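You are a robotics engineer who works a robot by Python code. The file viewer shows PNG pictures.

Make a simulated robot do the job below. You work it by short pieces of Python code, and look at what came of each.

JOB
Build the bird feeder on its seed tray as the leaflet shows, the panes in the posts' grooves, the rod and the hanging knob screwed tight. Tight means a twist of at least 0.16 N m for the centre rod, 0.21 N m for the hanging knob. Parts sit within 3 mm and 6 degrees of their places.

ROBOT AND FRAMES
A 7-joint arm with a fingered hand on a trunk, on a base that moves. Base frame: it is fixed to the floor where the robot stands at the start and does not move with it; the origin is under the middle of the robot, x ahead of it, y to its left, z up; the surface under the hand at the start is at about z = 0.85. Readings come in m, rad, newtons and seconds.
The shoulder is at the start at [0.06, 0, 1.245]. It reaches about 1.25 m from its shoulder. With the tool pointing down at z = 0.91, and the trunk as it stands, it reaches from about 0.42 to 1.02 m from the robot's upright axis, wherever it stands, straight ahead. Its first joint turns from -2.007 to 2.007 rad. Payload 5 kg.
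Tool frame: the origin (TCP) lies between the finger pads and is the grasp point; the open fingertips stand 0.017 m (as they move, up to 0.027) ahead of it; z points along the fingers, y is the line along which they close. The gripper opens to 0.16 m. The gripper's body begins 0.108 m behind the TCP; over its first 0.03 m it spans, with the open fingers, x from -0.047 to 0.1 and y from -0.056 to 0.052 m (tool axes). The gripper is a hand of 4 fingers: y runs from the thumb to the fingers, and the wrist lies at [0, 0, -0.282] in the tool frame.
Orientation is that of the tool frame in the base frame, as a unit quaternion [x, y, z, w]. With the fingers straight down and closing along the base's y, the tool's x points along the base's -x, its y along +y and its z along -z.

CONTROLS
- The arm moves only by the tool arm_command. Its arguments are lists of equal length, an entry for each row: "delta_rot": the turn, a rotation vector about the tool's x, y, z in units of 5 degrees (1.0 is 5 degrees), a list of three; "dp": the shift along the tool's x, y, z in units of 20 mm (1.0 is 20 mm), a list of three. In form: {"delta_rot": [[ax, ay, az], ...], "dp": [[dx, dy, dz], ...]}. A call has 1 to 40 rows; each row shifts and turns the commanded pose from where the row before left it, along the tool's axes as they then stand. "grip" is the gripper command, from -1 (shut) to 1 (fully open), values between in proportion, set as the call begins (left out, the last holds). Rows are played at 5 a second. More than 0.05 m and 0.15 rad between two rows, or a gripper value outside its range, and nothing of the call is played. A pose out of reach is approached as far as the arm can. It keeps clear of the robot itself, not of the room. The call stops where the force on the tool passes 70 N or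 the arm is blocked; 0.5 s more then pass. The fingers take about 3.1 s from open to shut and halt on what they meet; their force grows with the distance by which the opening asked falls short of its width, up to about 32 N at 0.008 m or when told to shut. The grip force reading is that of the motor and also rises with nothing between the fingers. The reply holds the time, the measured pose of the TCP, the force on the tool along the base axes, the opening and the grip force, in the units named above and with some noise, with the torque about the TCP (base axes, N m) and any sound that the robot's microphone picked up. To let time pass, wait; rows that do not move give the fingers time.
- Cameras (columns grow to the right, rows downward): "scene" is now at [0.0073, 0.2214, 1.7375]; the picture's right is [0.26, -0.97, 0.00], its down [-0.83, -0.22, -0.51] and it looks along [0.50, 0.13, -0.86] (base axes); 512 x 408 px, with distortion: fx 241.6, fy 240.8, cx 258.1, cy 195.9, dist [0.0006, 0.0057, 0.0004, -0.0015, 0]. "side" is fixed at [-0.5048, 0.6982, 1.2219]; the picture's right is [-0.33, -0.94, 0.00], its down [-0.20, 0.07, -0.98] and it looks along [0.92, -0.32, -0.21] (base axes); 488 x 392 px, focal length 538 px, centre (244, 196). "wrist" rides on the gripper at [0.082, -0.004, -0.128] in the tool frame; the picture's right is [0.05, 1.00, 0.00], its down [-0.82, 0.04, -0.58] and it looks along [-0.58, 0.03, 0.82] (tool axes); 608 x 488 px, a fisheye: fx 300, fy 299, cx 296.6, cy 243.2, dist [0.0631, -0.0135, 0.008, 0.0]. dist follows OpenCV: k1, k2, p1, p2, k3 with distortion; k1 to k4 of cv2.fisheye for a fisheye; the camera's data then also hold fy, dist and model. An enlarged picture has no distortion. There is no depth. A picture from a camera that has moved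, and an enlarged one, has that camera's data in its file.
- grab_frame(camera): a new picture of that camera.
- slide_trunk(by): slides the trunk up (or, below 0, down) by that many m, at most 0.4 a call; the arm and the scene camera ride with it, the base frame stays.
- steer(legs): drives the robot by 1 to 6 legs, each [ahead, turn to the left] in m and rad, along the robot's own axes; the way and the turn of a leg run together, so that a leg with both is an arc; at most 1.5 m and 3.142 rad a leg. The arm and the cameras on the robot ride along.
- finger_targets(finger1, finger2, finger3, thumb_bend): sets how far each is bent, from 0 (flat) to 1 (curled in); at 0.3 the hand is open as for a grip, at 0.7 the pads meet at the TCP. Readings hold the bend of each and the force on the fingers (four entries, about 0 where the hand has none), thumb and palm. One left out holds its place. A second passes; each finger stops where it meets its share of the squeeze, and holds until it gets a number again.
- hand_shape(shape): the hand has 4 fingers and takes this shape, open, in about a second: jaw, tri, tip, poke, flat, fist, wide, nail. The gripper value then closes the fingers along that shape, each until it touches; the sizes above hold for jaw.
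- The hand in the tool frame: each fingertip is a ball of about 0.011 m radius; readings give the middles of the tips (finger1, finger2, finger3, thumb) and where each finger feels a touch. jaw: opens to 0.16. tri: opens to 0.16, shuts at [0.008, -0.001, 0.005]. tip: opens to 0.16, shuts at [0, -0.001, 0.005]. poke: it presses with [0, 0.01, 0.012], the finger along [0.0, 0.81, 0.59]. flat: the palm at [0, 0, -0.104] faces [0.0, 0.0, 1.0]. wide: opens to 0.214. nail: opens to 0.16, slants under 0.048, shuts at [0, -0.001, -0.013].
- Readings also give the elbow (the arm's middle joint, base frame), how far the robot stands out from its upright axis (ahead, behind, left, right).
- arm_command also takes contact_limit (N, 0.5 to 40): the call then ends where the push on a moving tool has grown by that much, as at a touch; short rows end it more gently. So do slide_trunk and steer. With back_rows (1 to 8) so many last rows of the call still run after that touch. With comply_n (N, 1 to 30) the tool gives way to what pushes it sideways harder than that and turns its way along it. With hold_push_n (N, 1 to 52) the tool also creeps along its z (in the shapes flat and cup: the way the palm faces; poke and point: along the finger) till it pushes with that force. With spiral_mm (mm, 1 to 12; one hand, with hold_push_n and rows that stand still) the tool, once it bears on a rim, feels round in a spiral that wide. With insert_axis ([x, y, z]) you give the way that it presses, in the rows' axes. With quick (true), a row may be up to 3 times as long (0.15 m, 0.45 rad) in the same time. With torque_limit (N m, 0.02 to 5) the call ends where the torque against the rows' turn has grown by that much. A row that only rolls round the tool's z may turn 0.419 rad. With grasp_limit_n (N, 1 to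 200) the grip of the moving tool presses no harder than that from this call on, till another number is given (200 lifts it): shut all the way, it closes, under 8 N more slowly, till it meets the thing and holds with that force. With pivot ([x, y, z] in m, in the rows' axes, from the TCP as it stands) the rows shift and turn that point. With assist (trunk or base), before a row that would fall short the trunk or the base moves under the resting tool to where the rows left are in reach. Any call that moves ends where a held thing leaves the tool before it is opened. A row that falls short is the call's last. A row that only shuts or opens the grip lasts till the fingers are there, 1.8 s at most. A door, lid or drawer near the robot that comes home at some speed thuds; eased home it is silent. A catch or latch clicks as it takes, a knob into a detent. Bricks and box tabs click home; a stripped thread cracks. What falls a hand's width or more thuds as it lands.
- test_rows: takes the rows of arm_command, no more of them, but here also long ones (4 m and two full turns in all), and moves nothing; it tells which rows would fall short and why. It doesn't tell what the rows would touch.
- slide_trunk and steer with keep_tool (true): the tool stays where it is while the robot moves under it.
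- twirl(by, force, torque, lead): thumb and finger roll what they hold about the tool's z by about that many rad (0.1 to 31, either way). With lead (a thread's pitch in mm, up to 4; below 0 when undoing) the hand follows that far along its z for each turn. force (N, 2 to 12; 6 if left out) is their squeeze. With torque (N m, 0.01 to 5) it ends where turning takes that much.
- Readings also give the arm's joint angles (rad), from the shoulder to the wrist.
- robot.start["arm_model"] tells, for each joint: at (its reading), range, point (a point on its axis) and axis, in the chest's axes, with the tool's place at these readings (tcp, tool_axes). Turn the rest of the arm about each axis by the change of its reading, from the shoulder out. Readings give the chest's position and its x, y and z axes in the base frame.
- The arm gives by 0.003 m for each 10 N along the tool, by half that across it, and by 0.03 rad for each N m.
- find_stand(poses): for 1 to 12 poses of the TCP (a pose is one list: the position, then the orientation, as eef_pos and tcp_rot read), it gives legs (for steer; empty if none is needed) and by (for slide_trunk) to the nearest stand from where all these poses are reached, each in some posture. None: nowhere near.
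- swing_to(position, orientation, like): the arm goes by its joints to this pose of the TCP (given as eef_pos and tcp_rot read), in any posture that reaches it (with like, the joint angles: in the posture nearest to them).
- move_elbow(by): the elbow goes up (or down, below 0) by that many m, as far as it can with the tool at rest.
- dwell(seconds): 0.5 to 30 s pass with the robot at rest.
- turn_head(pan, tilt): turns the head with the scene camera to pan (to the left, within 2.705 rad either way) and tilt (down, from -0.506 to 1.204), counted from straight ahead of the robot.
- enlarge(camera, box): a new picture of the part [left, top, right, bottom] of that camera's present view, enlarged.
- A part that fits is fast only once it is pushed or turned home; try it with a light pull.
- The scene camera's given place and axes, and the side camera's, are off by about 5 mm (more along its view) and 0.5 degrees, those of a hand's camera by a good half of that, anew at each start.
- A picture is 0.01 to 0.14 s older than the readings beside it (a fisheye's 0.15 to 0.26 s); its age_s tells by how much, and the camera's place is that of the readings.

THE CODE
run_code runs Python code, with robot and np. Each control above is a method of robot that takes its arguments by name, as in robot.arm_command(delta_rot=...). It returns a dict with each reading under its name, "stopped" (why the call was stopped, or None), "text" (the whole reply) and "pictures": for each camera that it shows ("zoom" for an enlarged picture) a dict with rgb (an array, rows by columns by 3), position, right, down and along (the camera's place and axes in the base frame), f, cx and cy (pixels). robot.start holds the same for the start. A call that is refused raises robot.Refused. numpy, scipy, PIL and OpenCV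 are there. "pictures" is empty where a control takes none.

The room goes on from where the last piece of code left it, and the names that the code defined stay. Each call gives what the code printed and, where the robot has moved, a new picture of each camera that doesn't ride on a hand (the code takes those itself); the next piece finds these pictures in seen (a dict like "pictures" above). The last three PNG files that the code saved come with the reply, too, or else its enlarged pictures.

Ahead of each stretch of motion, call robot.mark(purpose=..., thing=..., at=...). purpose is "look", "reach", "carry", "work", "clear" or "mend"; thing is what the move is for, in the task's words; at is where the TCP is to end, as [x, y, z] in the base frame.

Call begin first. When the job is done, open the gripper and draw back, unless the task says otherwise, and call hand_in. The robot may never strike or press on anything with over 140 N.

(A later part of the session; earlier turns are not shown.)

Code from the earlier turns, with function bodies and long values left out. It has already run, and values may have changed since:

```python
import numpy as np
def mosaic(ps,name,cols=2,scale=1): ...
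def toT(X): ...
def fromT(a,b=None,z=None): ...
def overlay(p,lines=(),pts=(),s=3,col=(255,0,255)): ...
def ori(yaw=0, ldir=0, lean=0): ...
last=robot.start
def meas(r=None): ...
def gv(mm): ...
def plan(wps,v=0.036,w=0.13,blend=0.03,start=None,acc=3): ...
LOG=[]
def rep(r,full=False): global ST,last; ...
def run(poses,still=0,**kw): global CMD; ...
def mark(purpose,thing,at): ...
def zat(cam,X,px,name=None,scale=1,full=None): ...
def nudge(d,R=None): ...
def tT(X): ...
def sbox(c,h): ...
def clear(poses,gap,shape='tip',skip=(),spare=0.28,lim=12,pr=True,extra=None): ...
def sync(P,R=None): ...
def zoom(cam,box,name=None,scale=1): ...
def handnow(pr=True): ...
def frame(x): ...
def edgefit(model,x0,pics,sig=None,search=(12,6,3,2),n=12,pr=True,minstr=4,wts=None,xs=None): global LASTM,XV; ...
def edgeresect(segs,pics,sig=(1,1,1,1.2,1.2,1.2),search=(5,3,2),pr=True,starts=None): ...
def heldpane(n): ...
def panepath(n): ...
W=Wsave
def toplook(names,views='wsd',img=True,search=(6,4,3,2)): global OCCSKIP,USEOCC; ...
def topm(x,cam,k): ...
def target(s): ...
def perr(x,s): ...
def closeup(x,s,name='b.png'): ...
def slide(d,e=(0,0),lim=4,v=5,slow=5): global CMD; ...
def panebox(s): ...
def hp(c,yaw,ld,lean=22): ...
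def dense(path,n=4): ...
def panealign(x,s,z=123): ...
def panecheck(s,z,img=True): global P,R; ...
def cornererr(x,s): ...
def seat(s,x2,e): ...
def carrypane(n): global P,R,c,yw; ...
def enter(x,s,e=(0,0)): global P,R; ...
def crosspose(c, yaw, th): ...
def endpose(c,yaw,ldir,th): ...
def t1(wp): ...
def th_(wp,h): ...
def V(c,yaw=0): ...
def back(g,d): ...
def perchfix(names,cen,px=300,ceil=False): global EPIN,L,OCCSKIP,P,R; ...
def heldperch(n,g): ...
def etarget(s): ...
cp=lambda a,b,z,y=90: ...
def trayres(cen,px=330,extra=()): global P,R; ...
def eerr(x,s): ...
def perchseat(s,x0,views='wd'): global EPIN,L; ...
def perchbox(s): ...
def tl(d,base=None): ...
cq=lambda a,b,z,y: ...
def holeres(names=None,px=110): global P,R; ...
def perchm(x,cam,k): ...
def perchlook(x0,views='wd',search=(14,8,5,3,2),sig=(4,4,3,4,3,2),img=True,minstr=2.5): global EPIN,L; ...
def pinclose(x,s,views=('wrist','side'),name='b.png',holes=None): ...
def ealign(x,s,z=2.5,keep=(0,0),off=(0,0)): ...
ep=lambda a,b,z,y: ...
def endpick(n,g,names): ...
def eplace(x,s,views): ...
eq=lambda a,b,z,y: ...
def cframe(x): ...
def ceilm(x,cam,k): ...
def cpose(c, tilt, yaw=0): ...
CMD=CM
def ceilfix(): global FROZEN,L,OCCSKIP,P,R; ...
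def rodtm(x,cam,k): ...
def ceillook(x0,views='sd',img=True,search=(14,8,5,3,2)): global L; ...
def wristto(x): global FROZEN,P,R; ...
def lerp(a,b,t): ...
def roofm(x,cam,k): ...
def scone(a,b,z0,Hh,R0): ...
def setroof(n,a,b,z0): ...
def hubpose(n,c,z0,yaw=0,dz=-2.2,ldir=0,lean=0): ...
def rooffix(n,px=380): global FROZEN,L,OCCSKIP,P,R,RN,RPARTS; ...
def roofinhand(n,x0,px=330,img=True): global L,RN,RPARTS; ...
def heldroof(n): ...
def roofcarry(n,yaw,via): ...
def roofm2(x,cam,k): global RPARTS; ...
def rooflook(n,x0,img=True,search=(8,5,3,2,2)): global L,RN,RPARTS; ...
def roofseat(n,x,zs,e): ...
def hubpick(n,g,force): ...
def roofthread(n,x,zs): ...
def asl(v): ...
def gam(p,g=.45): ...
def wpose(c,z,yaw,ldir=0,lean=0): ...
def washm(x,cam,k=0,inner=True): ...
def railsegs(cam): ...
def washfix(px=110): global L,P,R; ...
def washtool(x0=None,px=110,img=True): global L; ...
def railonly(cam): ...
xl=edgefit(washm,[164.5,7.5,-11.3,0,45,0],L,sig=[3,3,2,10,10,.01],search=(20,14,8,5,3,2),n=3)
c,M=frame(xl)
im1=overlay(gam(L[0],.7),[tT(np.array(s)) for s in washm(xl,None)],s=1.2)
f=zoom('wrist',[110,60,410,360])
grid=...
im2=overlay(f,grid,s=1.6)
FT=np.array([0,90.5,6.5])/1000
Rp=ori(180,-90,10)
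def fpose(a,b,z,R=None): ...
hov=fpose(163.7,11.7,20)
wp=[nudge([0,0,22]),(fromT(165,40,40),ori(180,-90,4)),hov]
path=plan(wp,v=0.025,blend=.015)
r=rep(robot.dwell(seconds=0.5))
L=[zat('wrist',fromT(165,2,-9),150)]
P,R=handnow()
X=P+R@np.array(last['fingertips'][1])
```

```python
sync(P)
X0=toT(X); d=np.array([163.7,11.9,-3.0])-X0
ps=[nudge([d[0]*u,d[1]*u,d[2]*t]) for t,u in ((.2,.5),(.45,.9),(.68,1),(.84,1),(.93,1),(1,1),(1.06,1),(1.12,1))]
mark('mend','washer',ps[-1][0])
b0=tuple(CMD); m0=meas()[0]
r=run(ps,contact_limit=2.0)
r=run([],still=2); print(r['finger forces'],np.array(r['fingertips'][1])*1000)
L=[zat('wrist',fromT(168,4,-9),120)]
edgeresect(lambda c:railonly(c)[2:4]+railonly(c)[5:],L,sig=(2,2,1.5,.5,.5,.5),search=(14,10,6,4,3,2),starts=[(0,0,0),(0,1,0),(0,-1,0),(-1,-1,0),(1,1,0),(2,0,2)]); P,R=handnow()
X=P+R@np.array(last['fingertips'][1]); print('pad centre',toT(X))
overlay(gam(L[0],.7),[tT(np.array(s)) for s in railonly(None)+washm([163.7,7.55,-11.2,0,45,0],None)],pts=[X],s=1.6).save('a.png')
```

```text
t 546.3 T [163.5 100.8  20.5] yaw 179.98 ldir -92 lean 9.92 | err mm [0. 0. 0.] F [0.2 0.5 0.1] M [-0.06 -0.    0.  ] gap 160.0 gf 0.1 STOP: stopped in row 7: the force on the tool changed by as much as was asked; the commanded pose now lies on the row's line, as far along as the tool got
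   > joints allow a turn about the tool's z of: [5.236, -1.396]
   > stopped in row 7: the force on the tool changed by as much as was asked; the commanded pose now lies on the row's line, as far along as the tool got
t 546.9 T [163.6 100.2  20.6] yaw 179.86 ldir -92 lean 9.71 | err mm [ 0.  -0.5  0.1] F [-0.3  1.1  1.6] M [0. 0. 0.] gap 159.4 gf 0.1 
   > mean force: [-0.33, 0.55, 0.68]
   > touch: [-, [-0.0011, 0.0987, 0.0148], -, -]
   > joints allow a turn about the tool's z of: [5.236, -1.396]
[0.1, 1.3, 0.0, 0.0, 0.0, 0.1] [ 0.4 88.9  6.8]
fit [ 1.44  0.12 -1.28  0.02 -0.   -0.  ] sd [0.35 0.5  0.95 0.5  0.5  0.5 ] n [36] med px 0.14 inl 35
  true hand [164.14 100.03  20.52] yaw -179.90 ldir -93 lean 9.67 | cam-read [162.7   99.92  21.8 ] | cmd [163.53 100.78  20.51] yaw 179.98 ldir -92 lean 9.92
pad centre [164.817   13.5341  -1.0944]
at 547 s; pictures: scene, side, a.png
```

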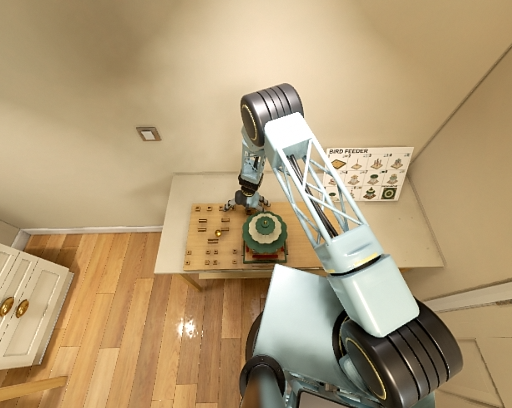

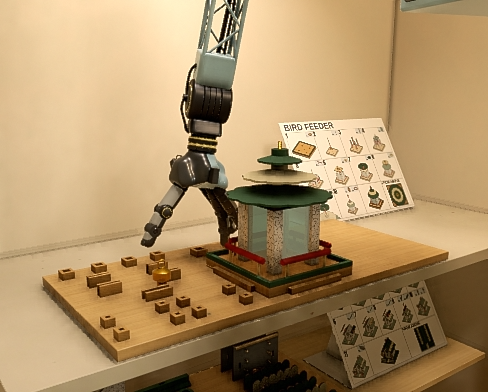

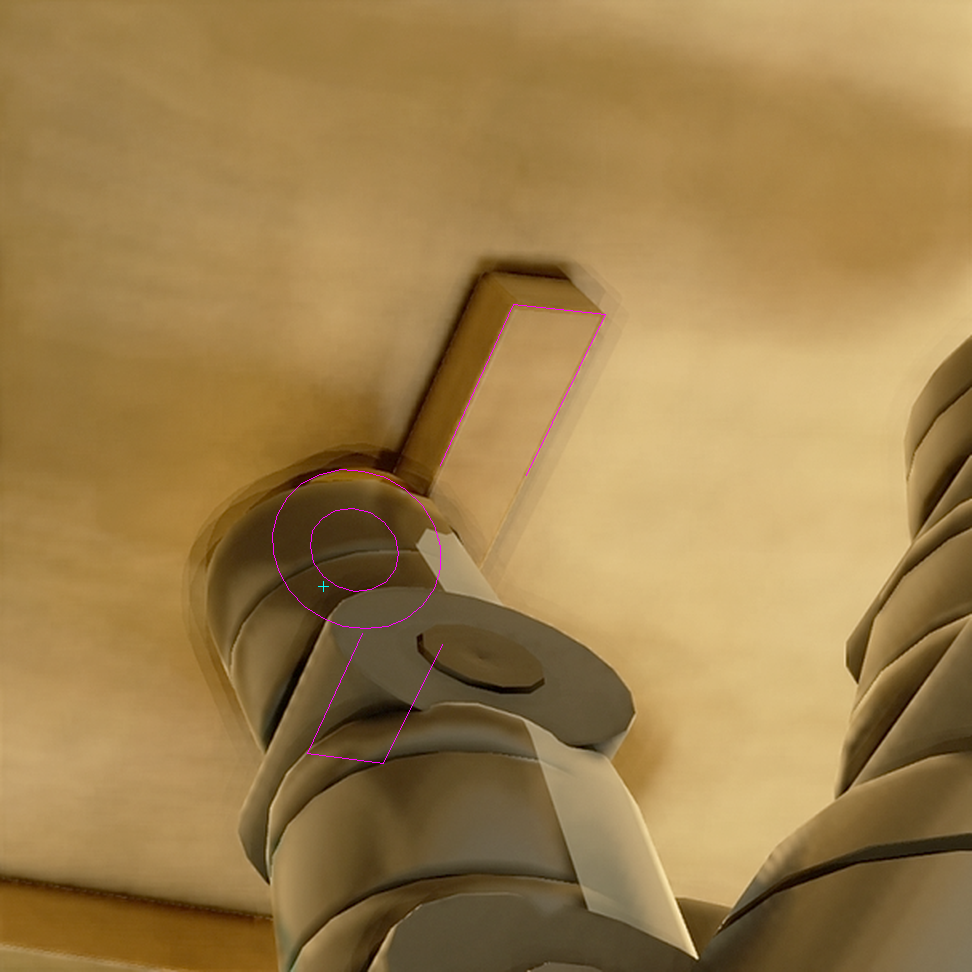

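```python
sync(P)
r=run([nudge([0,2,3]),nudge([0,6,8]),nudge([0,8,9])])
r=rep(robot.finger_targets(finger1=0.0,finger2=0.05,finger3=0.0,thumb_bend=0.05)); print(np.array(r['fingertips'])*1000,r['bend'],r['finger forces'])
FT=np.array(r['fingertips'][1]); FT[0]=0
hov=fpose(163.7,12.3,6)
print(toT(hov[0]),toT(CMD[0]+CMD[1]@FT))
for i in range(4): print(toT(hov[0]+hov[1]@np.array(r['fingertips'][i])).round(1))
print(t1([hov,fpose(163.7,12,-5),fpose(164,24,-8),fpose(209,22,-8)]))
```

```text
t 547.9 T [164.1 108.5  29.5] yaw 179.98 ldir -93 lean 9.80 | err mm [-0.1  0.5 -0. ] F [ 0.1  0.3 -0.6] M [0.02 0.02 0.  ] gap 160.0 gf 0.0 
   > joints allow a turn about the tool's z of: [5.236, -1.396]
t 549.2 T [164.1 108.5  29.4] yaw 179.98 ldir -92 lean 9.81 | err mm [-0.1  0.5 -0.1] F [1.1 0.8 0. ] M [ 0.02 -0.01 -0.01] gap 220.3 gf 0.1 
   > mean force: [0.14, 0.24, 0.26]
[[  30.2  123.8  -14.3]
 [  -0.9  106.2   -0.7]
 [ -30.5  126.   -16.6]
 [   0.1 -110.    -6.2]] [0.03, 0.18, 0.0, 0.26] [0.0, 0.0, 0.0, 0.0, 0.0, 0.0]
[163.7    117.0081  23.7521] [164.153    3.2984  11.9236]
[193.9  -7.4  16.3]
[162.8  12.3   6. ]
[133.2 -10.   18.2]
[163.8 224.3  49. ]
every row is in reach
at 549 s; pictures: scene, side
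```

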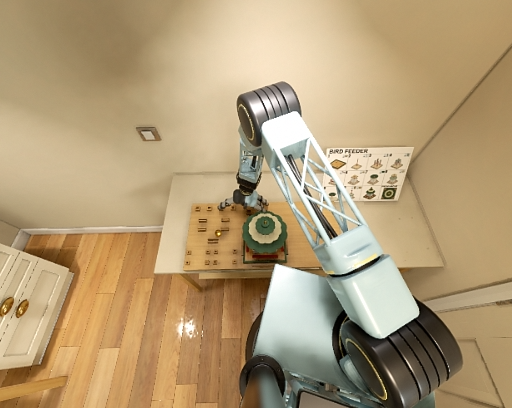

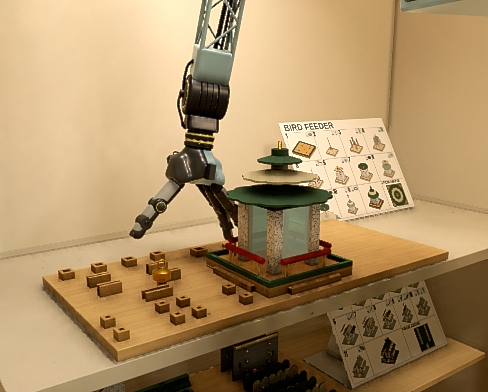

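```python
r=rep(robot.dwell(seconds=0.5)); print(np.array(r['fingertips'])*1000,r['bend'])
L=[zat('wrist',fromT(165,2,0),190),zat('side',fromT(165,40,50),90)]
X=meas()[0]+meas()[1]@np.array(r['fingertips'][1])
mosaic([overlay(gam(L[0],.7),[tT(np.array(s)) for s in railonly(None)+washm([163.7,7.55,-11.2,0,45,0],None)],s=1.3),overlay(gam(L[1],.7),pts=[X],s=1.6)],'a.png')
```

```text
t 549.7 T [164.1 108.5  29.4] yaw 179.98 ldir -92 lean 9.81 | err mm [-0.1  0.5 -0.1] F [-0.   0.5 -0.6] M [-0.02 -0.01  0.  ] gap 221.9 gf 0.1 
   > mean force: [-0.09, -0.26, 0.09]
[[  30.2  123.8  -14.3]
 [  -0.3  112.4   -6.3]
 [ -30.5  126.   -16.6]
 [  -0.6 -110.9   -7.2]] [0.03, 0.13, 0.0, 0.04]
at 550 s; pictures: scene, side, a.png
```

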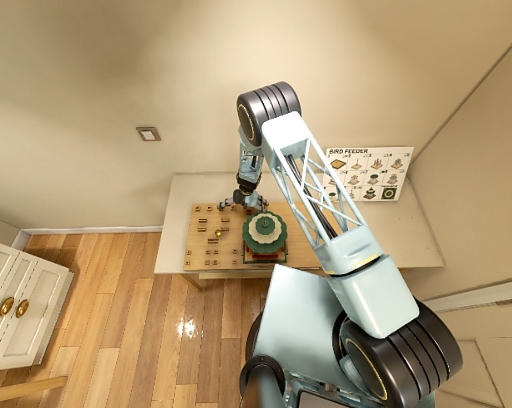

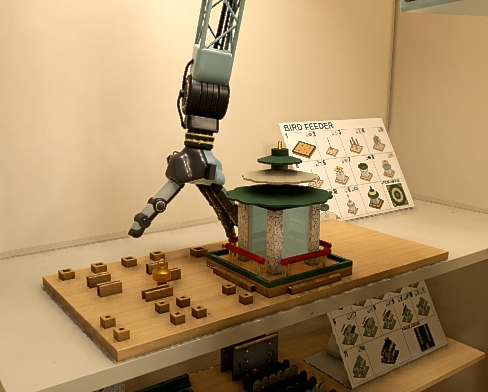

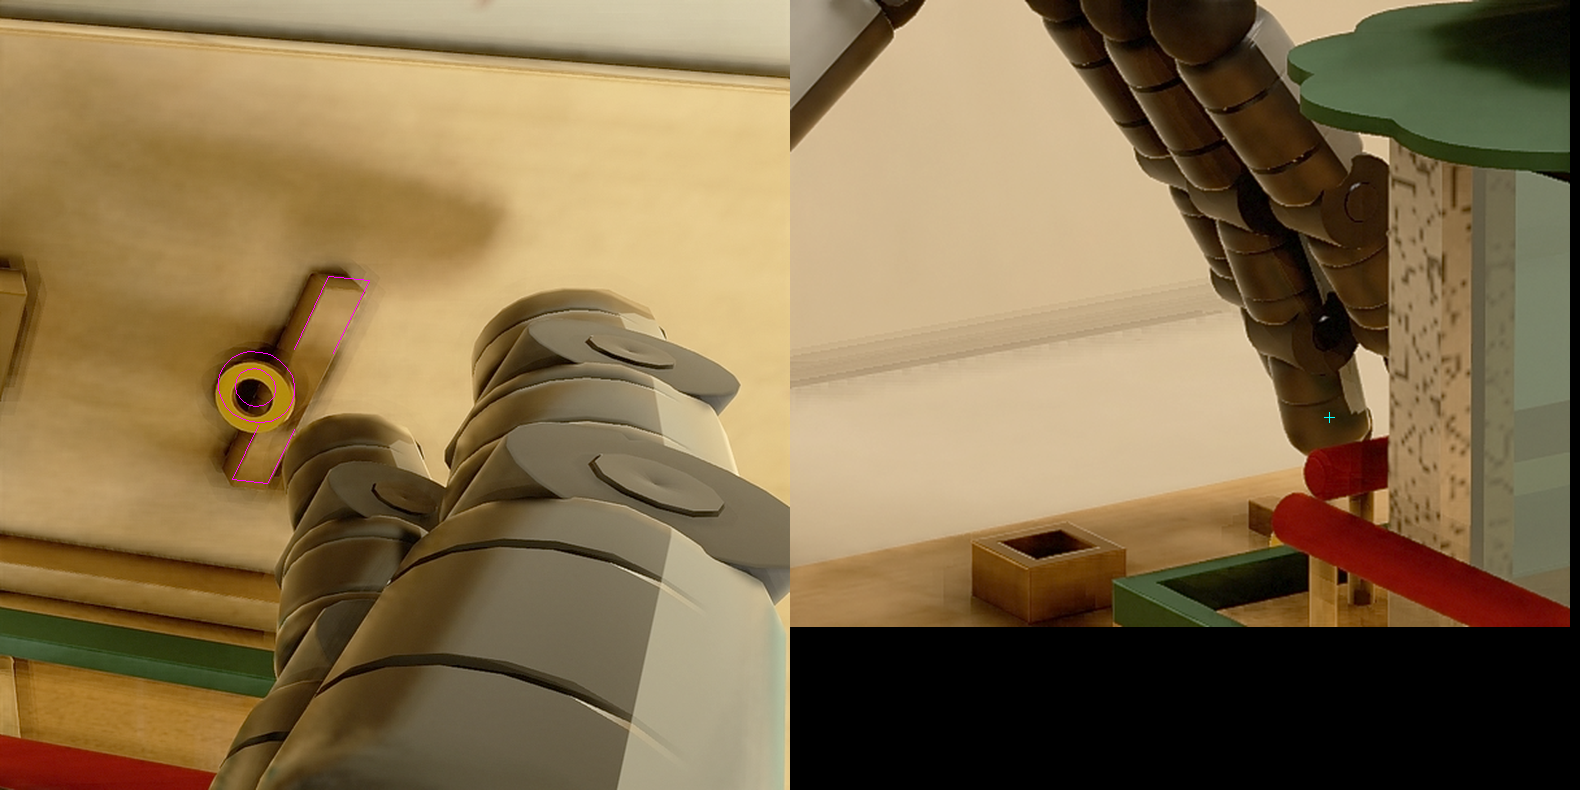

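```python
r=rep(robot.dwell(seconds=1.0)); print(np.array(r['fingertips'])*1000,r['bend'])
L=[zat('wrist',fromT(168,4,-9),150)]
def railfix(px=130,img=True,extra=()):
    global L,P,R,X
    L=[zat('wrist',fromT(172,6,-9),px)]
    edgeresect(lambda c:railonly(c)[2:4]+railonly(c)[5:]+[(np.array([190,3.8,-18.3]),np.array([190,-3.8,-18.3])),(np.array([190,3.8,-18.3]),np.array([176,3.8,-18.3]))],L,sig=(2,2,1.2,.5,.5,.5),search=(14,10,6,4,3,2),starts=[(0,0,0),(0,1,0),(0,-1,0),(-1,-1,0),(1,1,0),(2,0,2)]); P,R=handnow()
    X=P+R@np.array(last['fingertips'][1]); print('pad centre',toT(X))
    if img: overlay(gam(L[0],.7),[tT(np.array(s)) for s in railonly(None)+list(extra)],pts=[X],s=1.6).save('a.png')
railfix(extra=washm([163.7,7.55,-11.2,0,45,0],None))
FT=np.array(r['fingertips'][1]); FT[0]=0
Rp=ori(180,-90,6)
g=fpose(163.7,12.3,-3)
for i in range(4): print(toT(g[0]+g[1]@np.array(r['fingertips'][i])).round(1))
```

```text
t 550.7 T [164.1 108.5  29.4] yaw 179.98 ldir -92 lean 9.81 | err mm [-0.1  0.5 -0.1] F [ 0.2 -1.2  0.2] M [-0.02 -0.02  0.  ] gap 220.5 gf 0.1 
   > mean force: [-0.18, 0.0, -0.15]
[[  30.2  123.8  -14.3]
 [   0.5  115.4   -8.3]
 [ -30.5  126.   -16.6]
 [  -0.2 -110.2   -6.9]] [0.03, 0.11, 0.0, 0.03]
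fit [ 1.73 -0.63 -1.53  0.01 -0.03 -0.  ] sd [0.36 0.55 1.04 0.5  0.5  0.5 ] n [58] med px 0.35 inl 36
  true hand [164.51 107.31  28.48] yaw 179.97 ldir -92 lean 9.75 | cam-read [162.78 107.94  30.01] | cmd [164.14 108.03  29.52] yaw 179.98 ldir -92 lean 9.92
pad centre [164.9583  -7.8279  17.1311]
[193.9   3.3   2.1]
[164.2  12.3  -3. ]
[133.2   0.9   4.1]
[163.5 236.8  19.2]
at 551 s; pictures: scene, side, a.png
```

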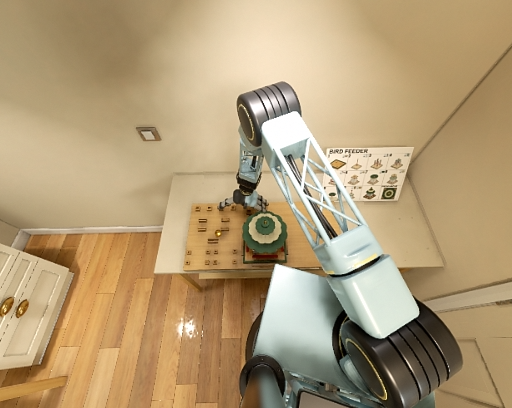

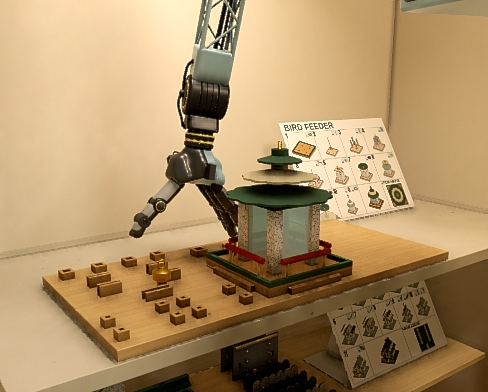

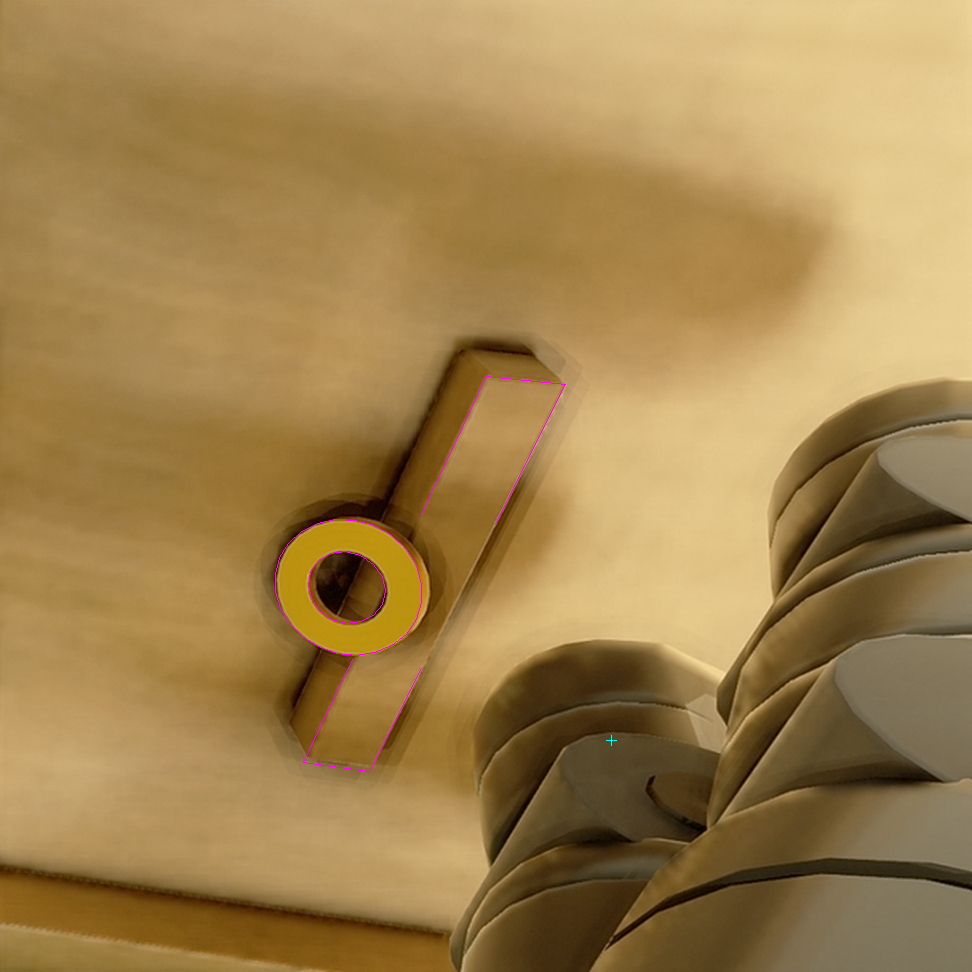

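```python
sync(P)
Rp=ori(180,-90,7); FT=np.array([0,116,-8.6])/1000
mark('mend','washer',fpose(163.7,12.3,-4)[0])
ps=[fpose(164.3,-1,15,ori(180,-90,9)),fpose(163.9,8,10,ori(180,-90,7.7)),fpose(163.7,12.3,4),fpose(163.7,12.3,0.5)]+[fpose(163.7,12.3,z) for z in (-1.5,-3,-4.3,-5.6,-7)]
r=run(ps,contact_limit=2.0)
r=run([],still=2); print(r['finger forces'],np.array(r['fingertips'][1])*1000)
railfix(extra=washm([163.7,7.55,-11.2,0,45,0],None))
```

```text
t 553.5 T [162.1 129.    3. ] yaw -179.94 ldir -90 lean 6.84 | err mm [0. 0. 0.] F [0.5 0.6 0.5] M [-0.08 -0.02  0.02] gap 220.5 gf 0.7 STOP: stopped in row 9: the force on the tool changed by as much as was asked; the commanded pose now lies on the row's line, as far along as the tool got
   > touch: [-, [0.0009, 0.1254, -0.0017], -, -]
   > joints allow a turn about the tool's z of: [5.061, -1.571]
   > stopped in row 9: the force on the tool changed by as much as was asked; the commanded pose now lies on the row's line, as far along as the tool got
t 554.5 T [162.1 128.8   2.8] yaw 179.94 ldir -88 lean 7.22 | err mm [ 0.1 -0.1 -0.2] F [-0.2  0.4  0.4] M [-0.02  0.01 -0.03] gap 220.5 gf 0.0 
   > mean force: [-0.39, -0.15, 0.2]
   > joints allow a turn about the tool's z of: [5.061, -1.571]
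[0.0, 0.2, 0.0, 0.1, 0.0, 0.0] [ -0.3 118.5  -8.8]
fit [ 1.57  0.79 -0.33 -0.   -0.01  0.  ] sd [0.35 0.67 0.85 0.5  0.5  0.5 ] n [30] med px 0.24 inl 21
  true hand [164.37 129.46   3.73] yaw -179.95 ldir -88 lean 7.01 | cam-read [162.8  128.67   4.06] | cmd [162.08 128.96   3.01] yaw -179.94 ldir -90 lean 6.84
pad centre [164.1774  10.7708  -2.0014]
at 555 s; pictures: scene, side, a.png
```

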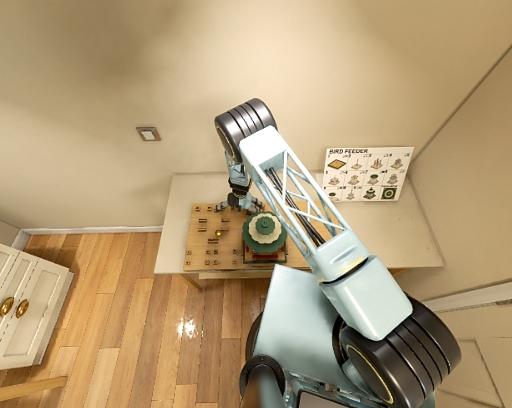

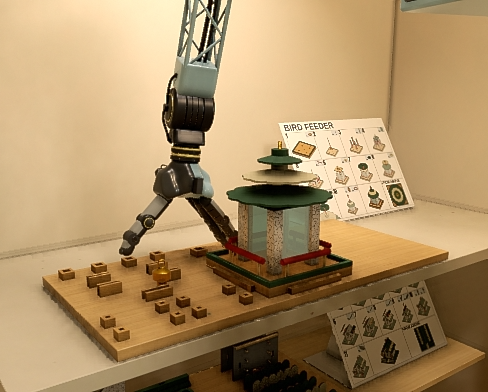

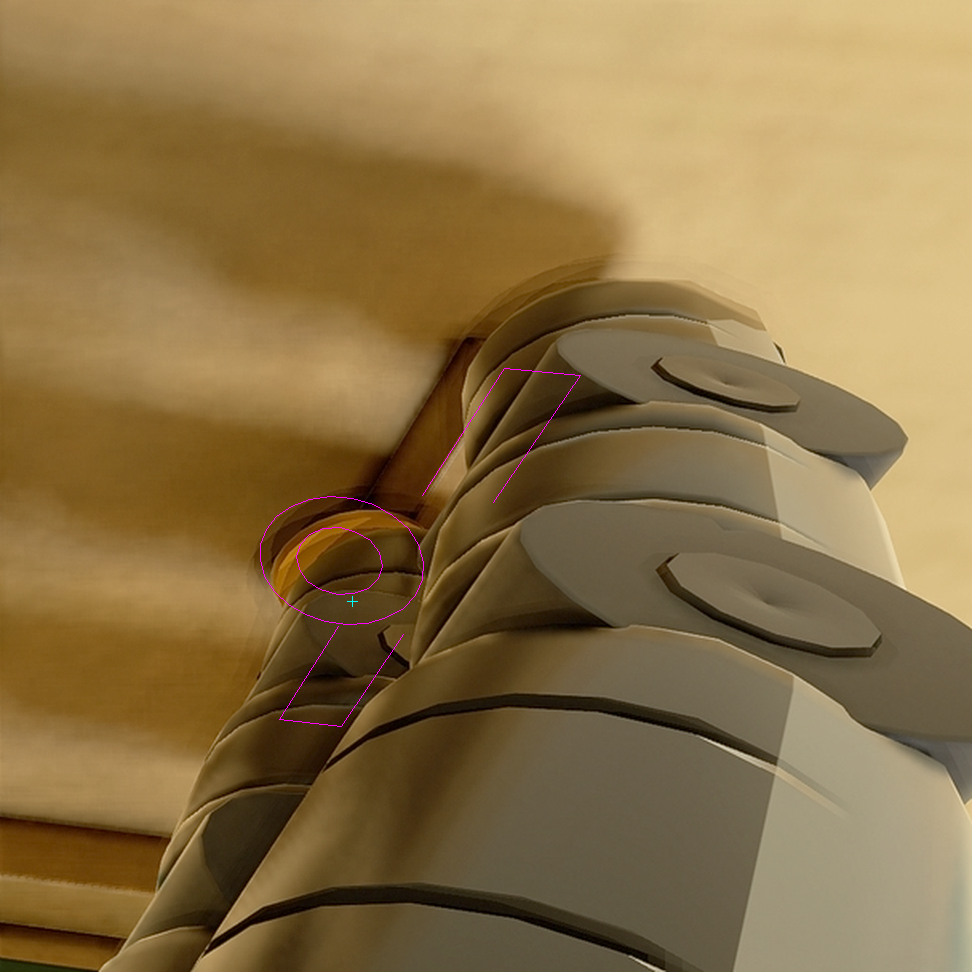

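```python
mark('mend','washer',nudge([0,15,-7])[0])
ps=[nudge([0,b,z]) for b,z in ((1.2,-1.2),(2.5,-2.5),(4,-3.5),(5.5,-4.3),(7,-5),(8.5,-5.5),(10,-6),(12,-6),(14,-6),(16,-6))]
r=run(ps,still=2,hold_push_n=2.5); print(r['finger forces'],np.array(r['fingertips'])*1000,r['bend'])
Pm,Rm=meas(); print([toT(Pm+Rm@np.array(t)).round(1) for t in r['fingertips']])
L=[zat('wrist',fromT(168,14,-12),130),zat('side',fromT(165,20,-10),36)]
mosaic([overlay(gam(L[0],.7),[tT(np.array(s)) for s in railonly(None)],s=1.4),overlay(gam(L[1],.7),s=1.6)],'a.png')
```

```text
t 557.5 T [162.6 143.9  -4.3] yaw 179.94 ldir -89 lean 6.73 | err mm [0. 0. 0.] F [ 1.7 -1.1  3. ] M [-0.2  -0.01  0.09] gap 220.5 gf 0.9 
   > mean force: [0.28, -0.11, 1.12]
   > touch: [-, [-0.0001, 0.1184, 0.0005], -, -]
   > joints allow a turn about the tool's z of: [5.061, -1.571]
[0.0, 2.0, 0.0, 0.0, 0.0, 0.0] [[  30.2  123.8  -14.3]
 [   0.   117.4   -7.9]
 [ -30.5  126.   -16.6]
 [  -0.2 -110.2   -6.9]] [0.03, 0.07, 0.0, 0.03]
[array([192.7,  19.3,  -4.6]), array([162.5,  26.4, -10.2]), array([132. ,  16.9,  -2.5]), array([162.5, 252.6,  15.5])]
at 557 s; pictures: scene, side, a.png
```

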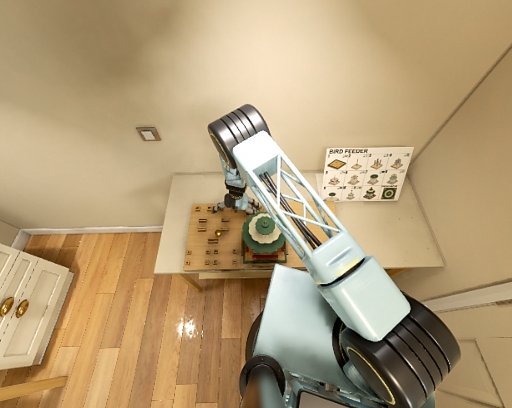

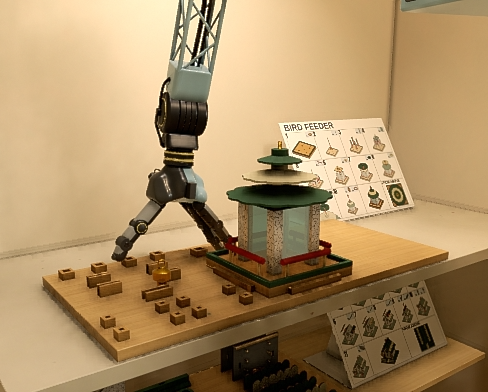

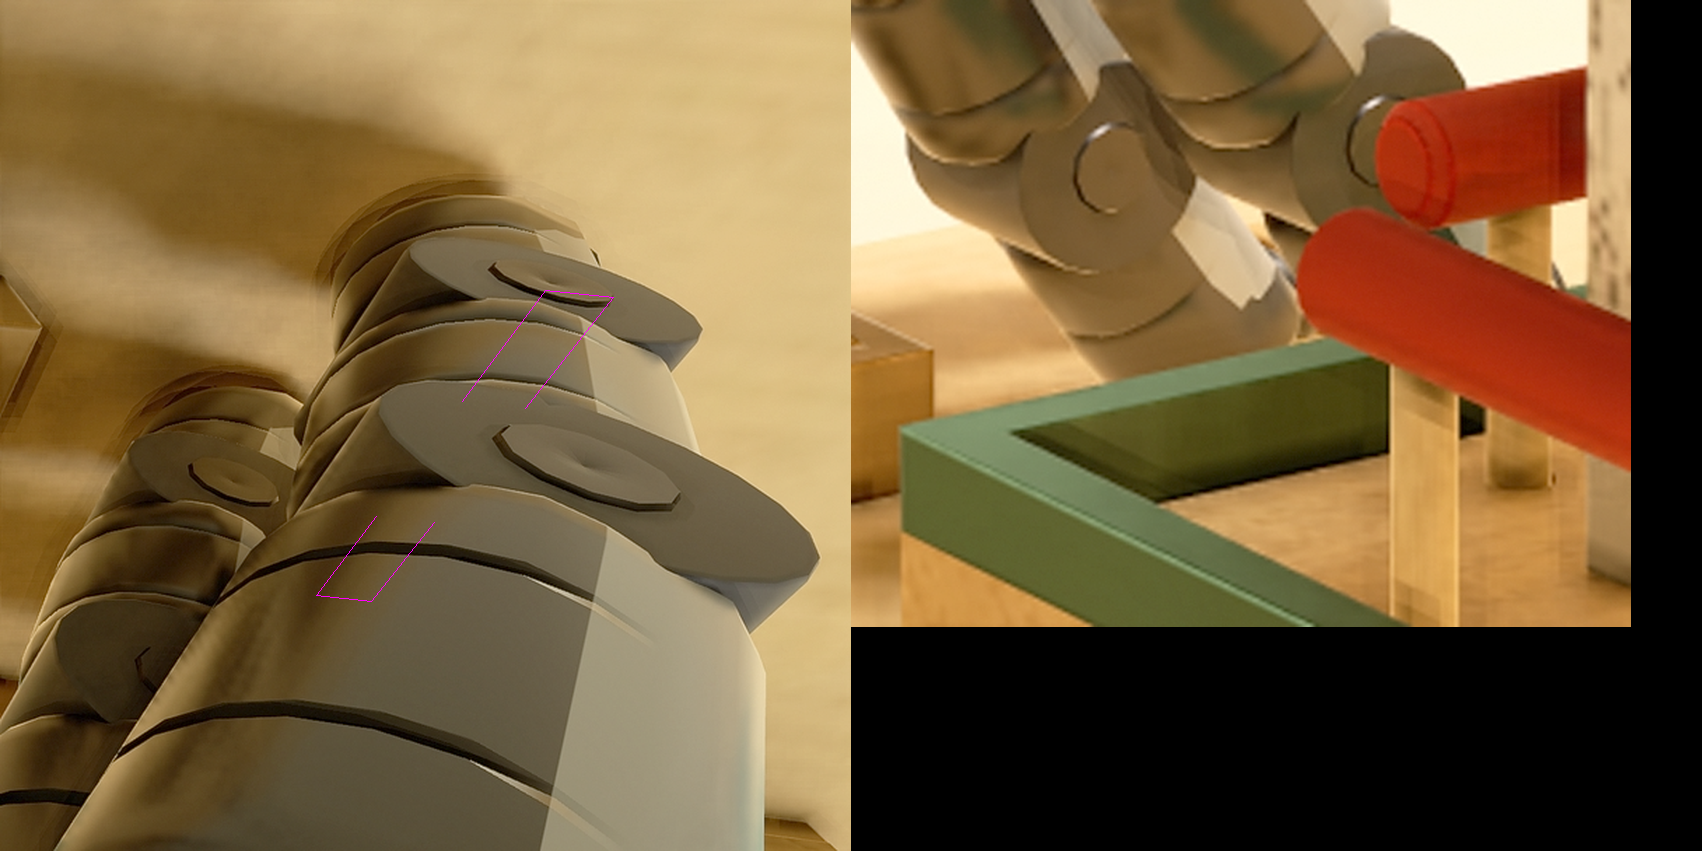

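```python
mark('look','washer',nudge([0,-24,22])[0])
r=run([nudge([0,0,4]),nudge([0,-2,12]),nudge([0,-10,19]),nudge([0,-19,22]),nudge([0,-24,22])],still=4)
railfix(150)
```

```text
t 559.3 T [162.8 120.7  16.7] yaw 179.94 ldir -88 lean 7.11 | err mm [ 0.2  0.8 -1. ] F [-0.3 -0.4 -0.2] M [-0.02 -0.02  0.03] gap 220.5 gf 0.0 
   > mean force: [0.03, -0.43, 0.05]
   > joints allow a turn about the tool's z of: [5.061, -1.571]
fit [ 1.51 -1.21 -1.19  0.02 -0.01 -0.  ] sd [0.36 0.69 0.97 0.5  0.5  0.5 ] n [58] med px 0.26 inl 43
  true hand [163.89 120.65  16.45] yaw 180.00 ldir -89 lean 7.11 | cam-read [162.38 121.86  17.64] | cmd [162.56 119.94  17.71] yaw 179.94 ldir -89 lean 6.73
pad centre [163.8857   5.9745   7.4936]
at 559 s; pictures: scene, side, a.png
```

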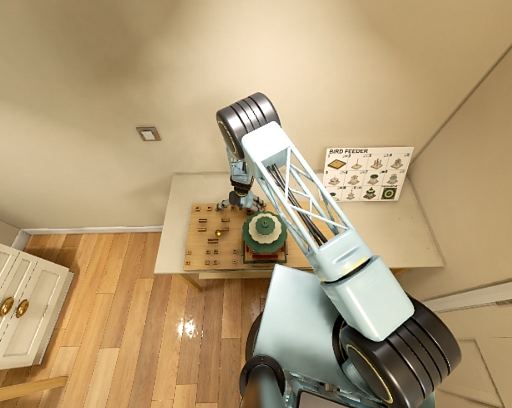

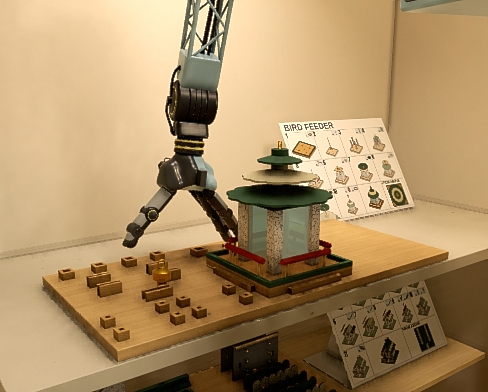

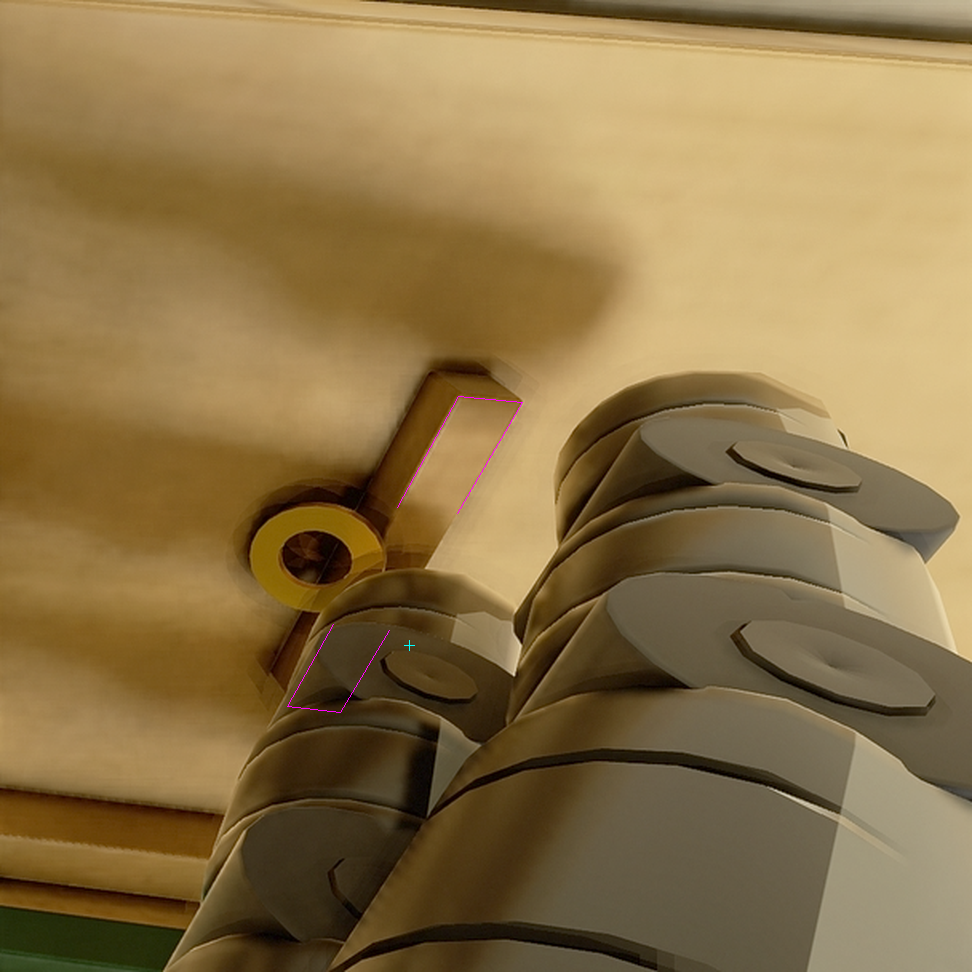

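```python
def leanx(a,th,t=2.0):
    s,c=np.sin(np.radians(th)),np.cos(np.radians(th)); bl=3.8+7.9*c/s
    return np.array([a,bl-8*c+t*s,-18.3+8*s+t*c,0,th,0])
m=lambda x,cam,k:[s for s in washm(leanx(*x),cam)]
L2=[zat('wrist',fromT(165,10,-12),50)]
best=None
for th in (30,34,38,42):
    x=edgefit(m,[164,th],L2,sig=[5,20],search=(14,9,5,3),n=3)
    if best is None or LASTM[1]>best[0]: best=(LASTM[1],x)
x=best[1]; print(leanx(*x))
overlay(gam(L2[0],.7),[tT(np.array(s)) for s in railonly(None)+washm(leanx(*x),None)],s=1.4).save('a.png')
print(np.array(last['fingertips'])*1000,last['bend'])
```

```text
fit [164.23  32.86] sd [0.04 0.16] n [55] med px 1.30 inl 13
fit [164.11  35.87] sd [0.03 0.06] n [80] med px 0.80 inl 32
fit [164.11  35.87] sd [0.03 0.06] n [80] med px 0.81 inl 32
fit [164.57  35.87] sd [0.02 0.08] n [75] med px 0.60 inl 38
[164.5744   9.4151 -11.9919   0.      35.8683   0.    ]
[[  30.2  123.8  -14.3]
 [   0.   114.9   -5.3]
 [ -30.5  126.   -16.6]
 [  -0.2 -110.2   -6.9]] [0.03, 0.1, 0.0, 0.03]
at 559 s; pictures: a.png
```

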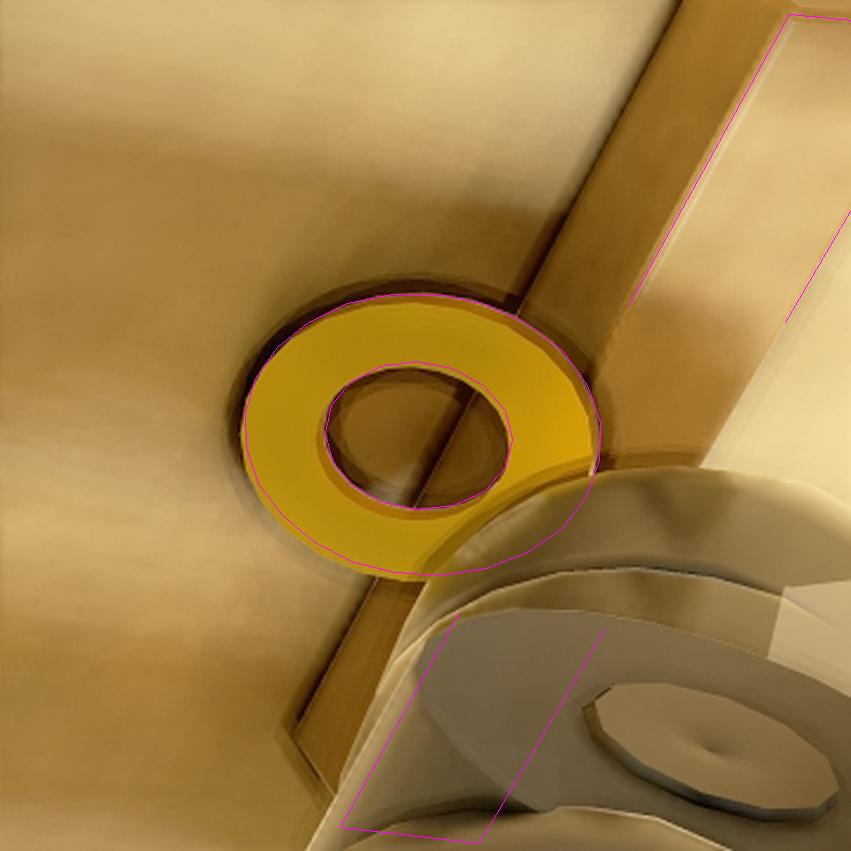

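```python
r=rep(robot.dwell(seconds=0.5)); print(np.array(r['fingertips'][1])*1000,r['bend'])
X=P+R@np.array(r['fingertips'][1]); sync(P)
d=np.array([164.0,14.2,-5.1])-toT(X); print(d)
mark('mend','washer',nudge(d)[0])
ps=[nudge([d[0]*u,d[1]*u,d[2]*t]) for t,u in ((.15,.4),(.4,.85),(.65,1),(.85,1),(1,1),(1.1,1),(1.2,1))]
r=run(ps,contact_limit=2.5)
r=run([],still=6,hold_push_n=3.5); print(r['finger forces'],np.array(r['fingertips'][1])*1000,r['bend'])
Pm,Rm=meas(); print([toT(Pm+Rm@np.array(t)).round(1) for t in r['fingertips']])
L=[zat('wrist',fromT(168,12,-12),90),zat('side',fromT(165,14,-10),30)]
mosaic([overlay(gam(L[0],.7),[tT(np.array(s)) for s in railonly(None)+washm(leanx(164,35.5),None)],s=1.4),overlay(gam(L[1],.7),s=1.6)],'a.png')
```

```text
t 559.8 T [163.  120.7  16.7] yaw 179.94 ldir -89 lean 7.09 | err mm [ 0.4  0.7 -1. ] F [ 0.3 -0.4  0.2] M [-0.02  0.01  0.  ] gap 220.5 gf 0.1 
   > mean force: [-0.14, 0.04, -0.41]
[ -0.6 115.7  -8.2] [0.03, 0.08, 0.0, 0.03]
[  0.7095   9.3782 -15.3734]
t 562.0 T [163.6 130.4   1.1] yaw 179.83 ldir -89 lean 6.86 | err mm [0. 0. 0.] F [0.8 1.3 2.7] M [-0.15  0.02 -0.03] gap 220.5 gf 0.8 STOP: stopped in row 7: the force on the tool changed by as much as was asked; the commanded pose now lies on the row's line, as far along as the tool got
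   > touch: [-, [0.0003, 0.1252, -0.0042], -, -]
   > joints allow a turn about the tool's z of: [5.061, -1.571]
   > stopped in row 7: the force on the tool changed by as much as was asked; the commanded pose now lies on the row's line, as far along as the tool got
t 564.0 T [162.8 131.6  -0.3] yaw 179.94 ldir -89 lean 6.50 | err mm [0. 0. 0.] F [-0.2  2.5  3.2] M [-0.36 -0.02  0.01] gap 220.5 gf 1.9 
   > mean force: [-0.6, 2.14, 2.51]
   > touch: [-, [-0.0007, 0.127, -0.0049], -, -]
   > joints allow a turn about the tool's z of: [5.061, -1.571]
[0.0, 3.7, 0.1, 0.0, 0.1, 0.0] [ -0.5 121.1 -11.1] [0.03, 0.04, 0.0, 0.03]
[array([192.8,   6.9,  -0.2]), array([162.1,  10. ,  -3. ]), array([132.1,   4.5,   2. ]), array([162.7, 240.3,  19. ])]
at 564 s; pictures: scene, side, a.png
```

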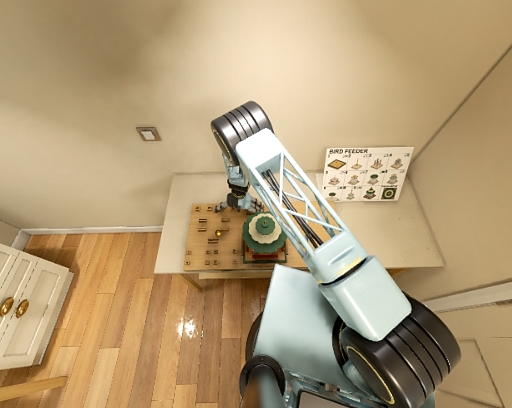

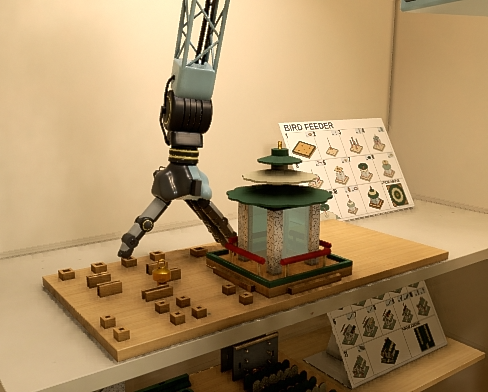

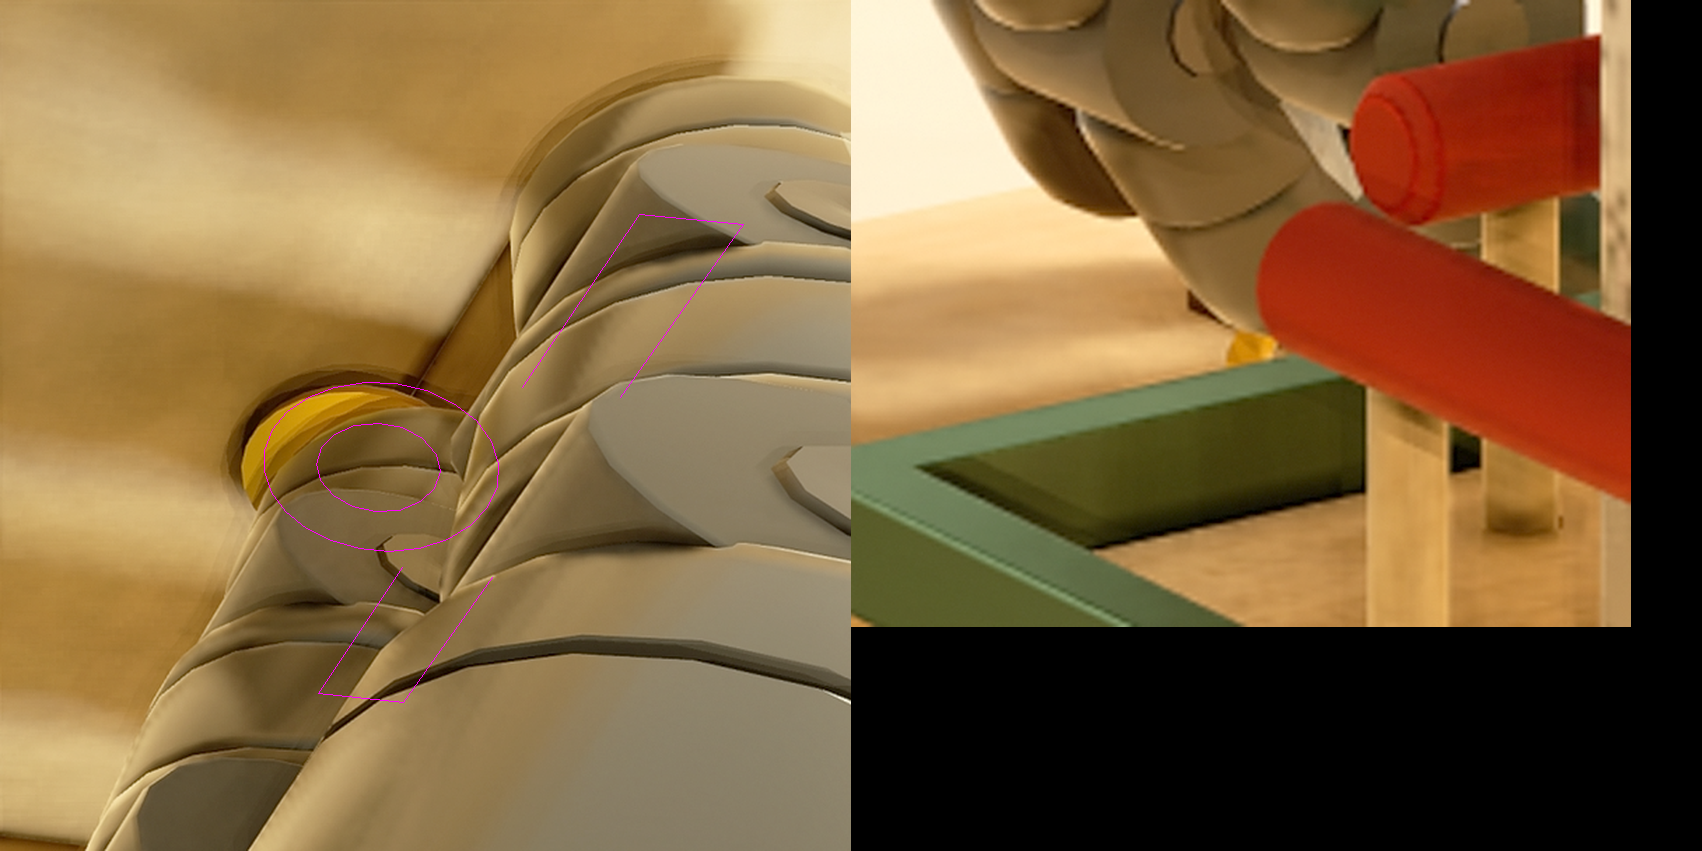

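```python
mark('mend','washer',nudge([0,10,-4])[0])
ps=[nudge([0,b,z]) for b,z in ((1,0),(2,-.2),(3,-.6),(4,-1.1),(5,-1.7),(6,-2.3),(7,-2.8),(8,-3),(9,-3),(10,-3))]
r=run(ps,still=4,hold_push_n=3.5); print(r['finger forces'],np.array(r['fingertips'][1])*1000,r['bend'])
Pm,Rm=meas(); print([toT(Pm+Rm@np.array(t)).round(1) for t in r['fingertips']])
L=[zat('wrist',fromT(168,16,-12),90),zat('side',fromT(165,14,-10),30)]
mosaic([overlay(gam(L[0],.7),[tT(np.array(s)) for s in railonly(None)],s=1.4),overlay(gam(L[1],.7),s=1.6)],'a.png')
```

```text
t 567.0 T [163.1 139.8  -6.3] yaw 179.83 ldir -89 lean 6.62 | err mm [0. 0. 0.] F [ 0.4 -0.1  2.8] M [-0.28  0.   -0.01] gap 220.5 gf 1.1 
   > mean force: [-0.13, -0.18, 1.94]
   > touch: [-, [-0.0031, 0.1297, -0.0075], -, -]
   > joints allow a turn about the tool's z of: [5.061, -1.571]
[0.0, 2.8, 0.0, 0.1, 0.0, 0.1] [  0.2 122.5 -12.5] [0.03, 0.02, 0.0, 0.03]
[array([193. ,  15.1,  -6.4]), array([163. ,  16.7,  -8. ]), array([132.3,  12.8,  -4.3]), array([163.3, 248.5,  13.3])]
at 567 s; pictures: scene, side, a.png
```

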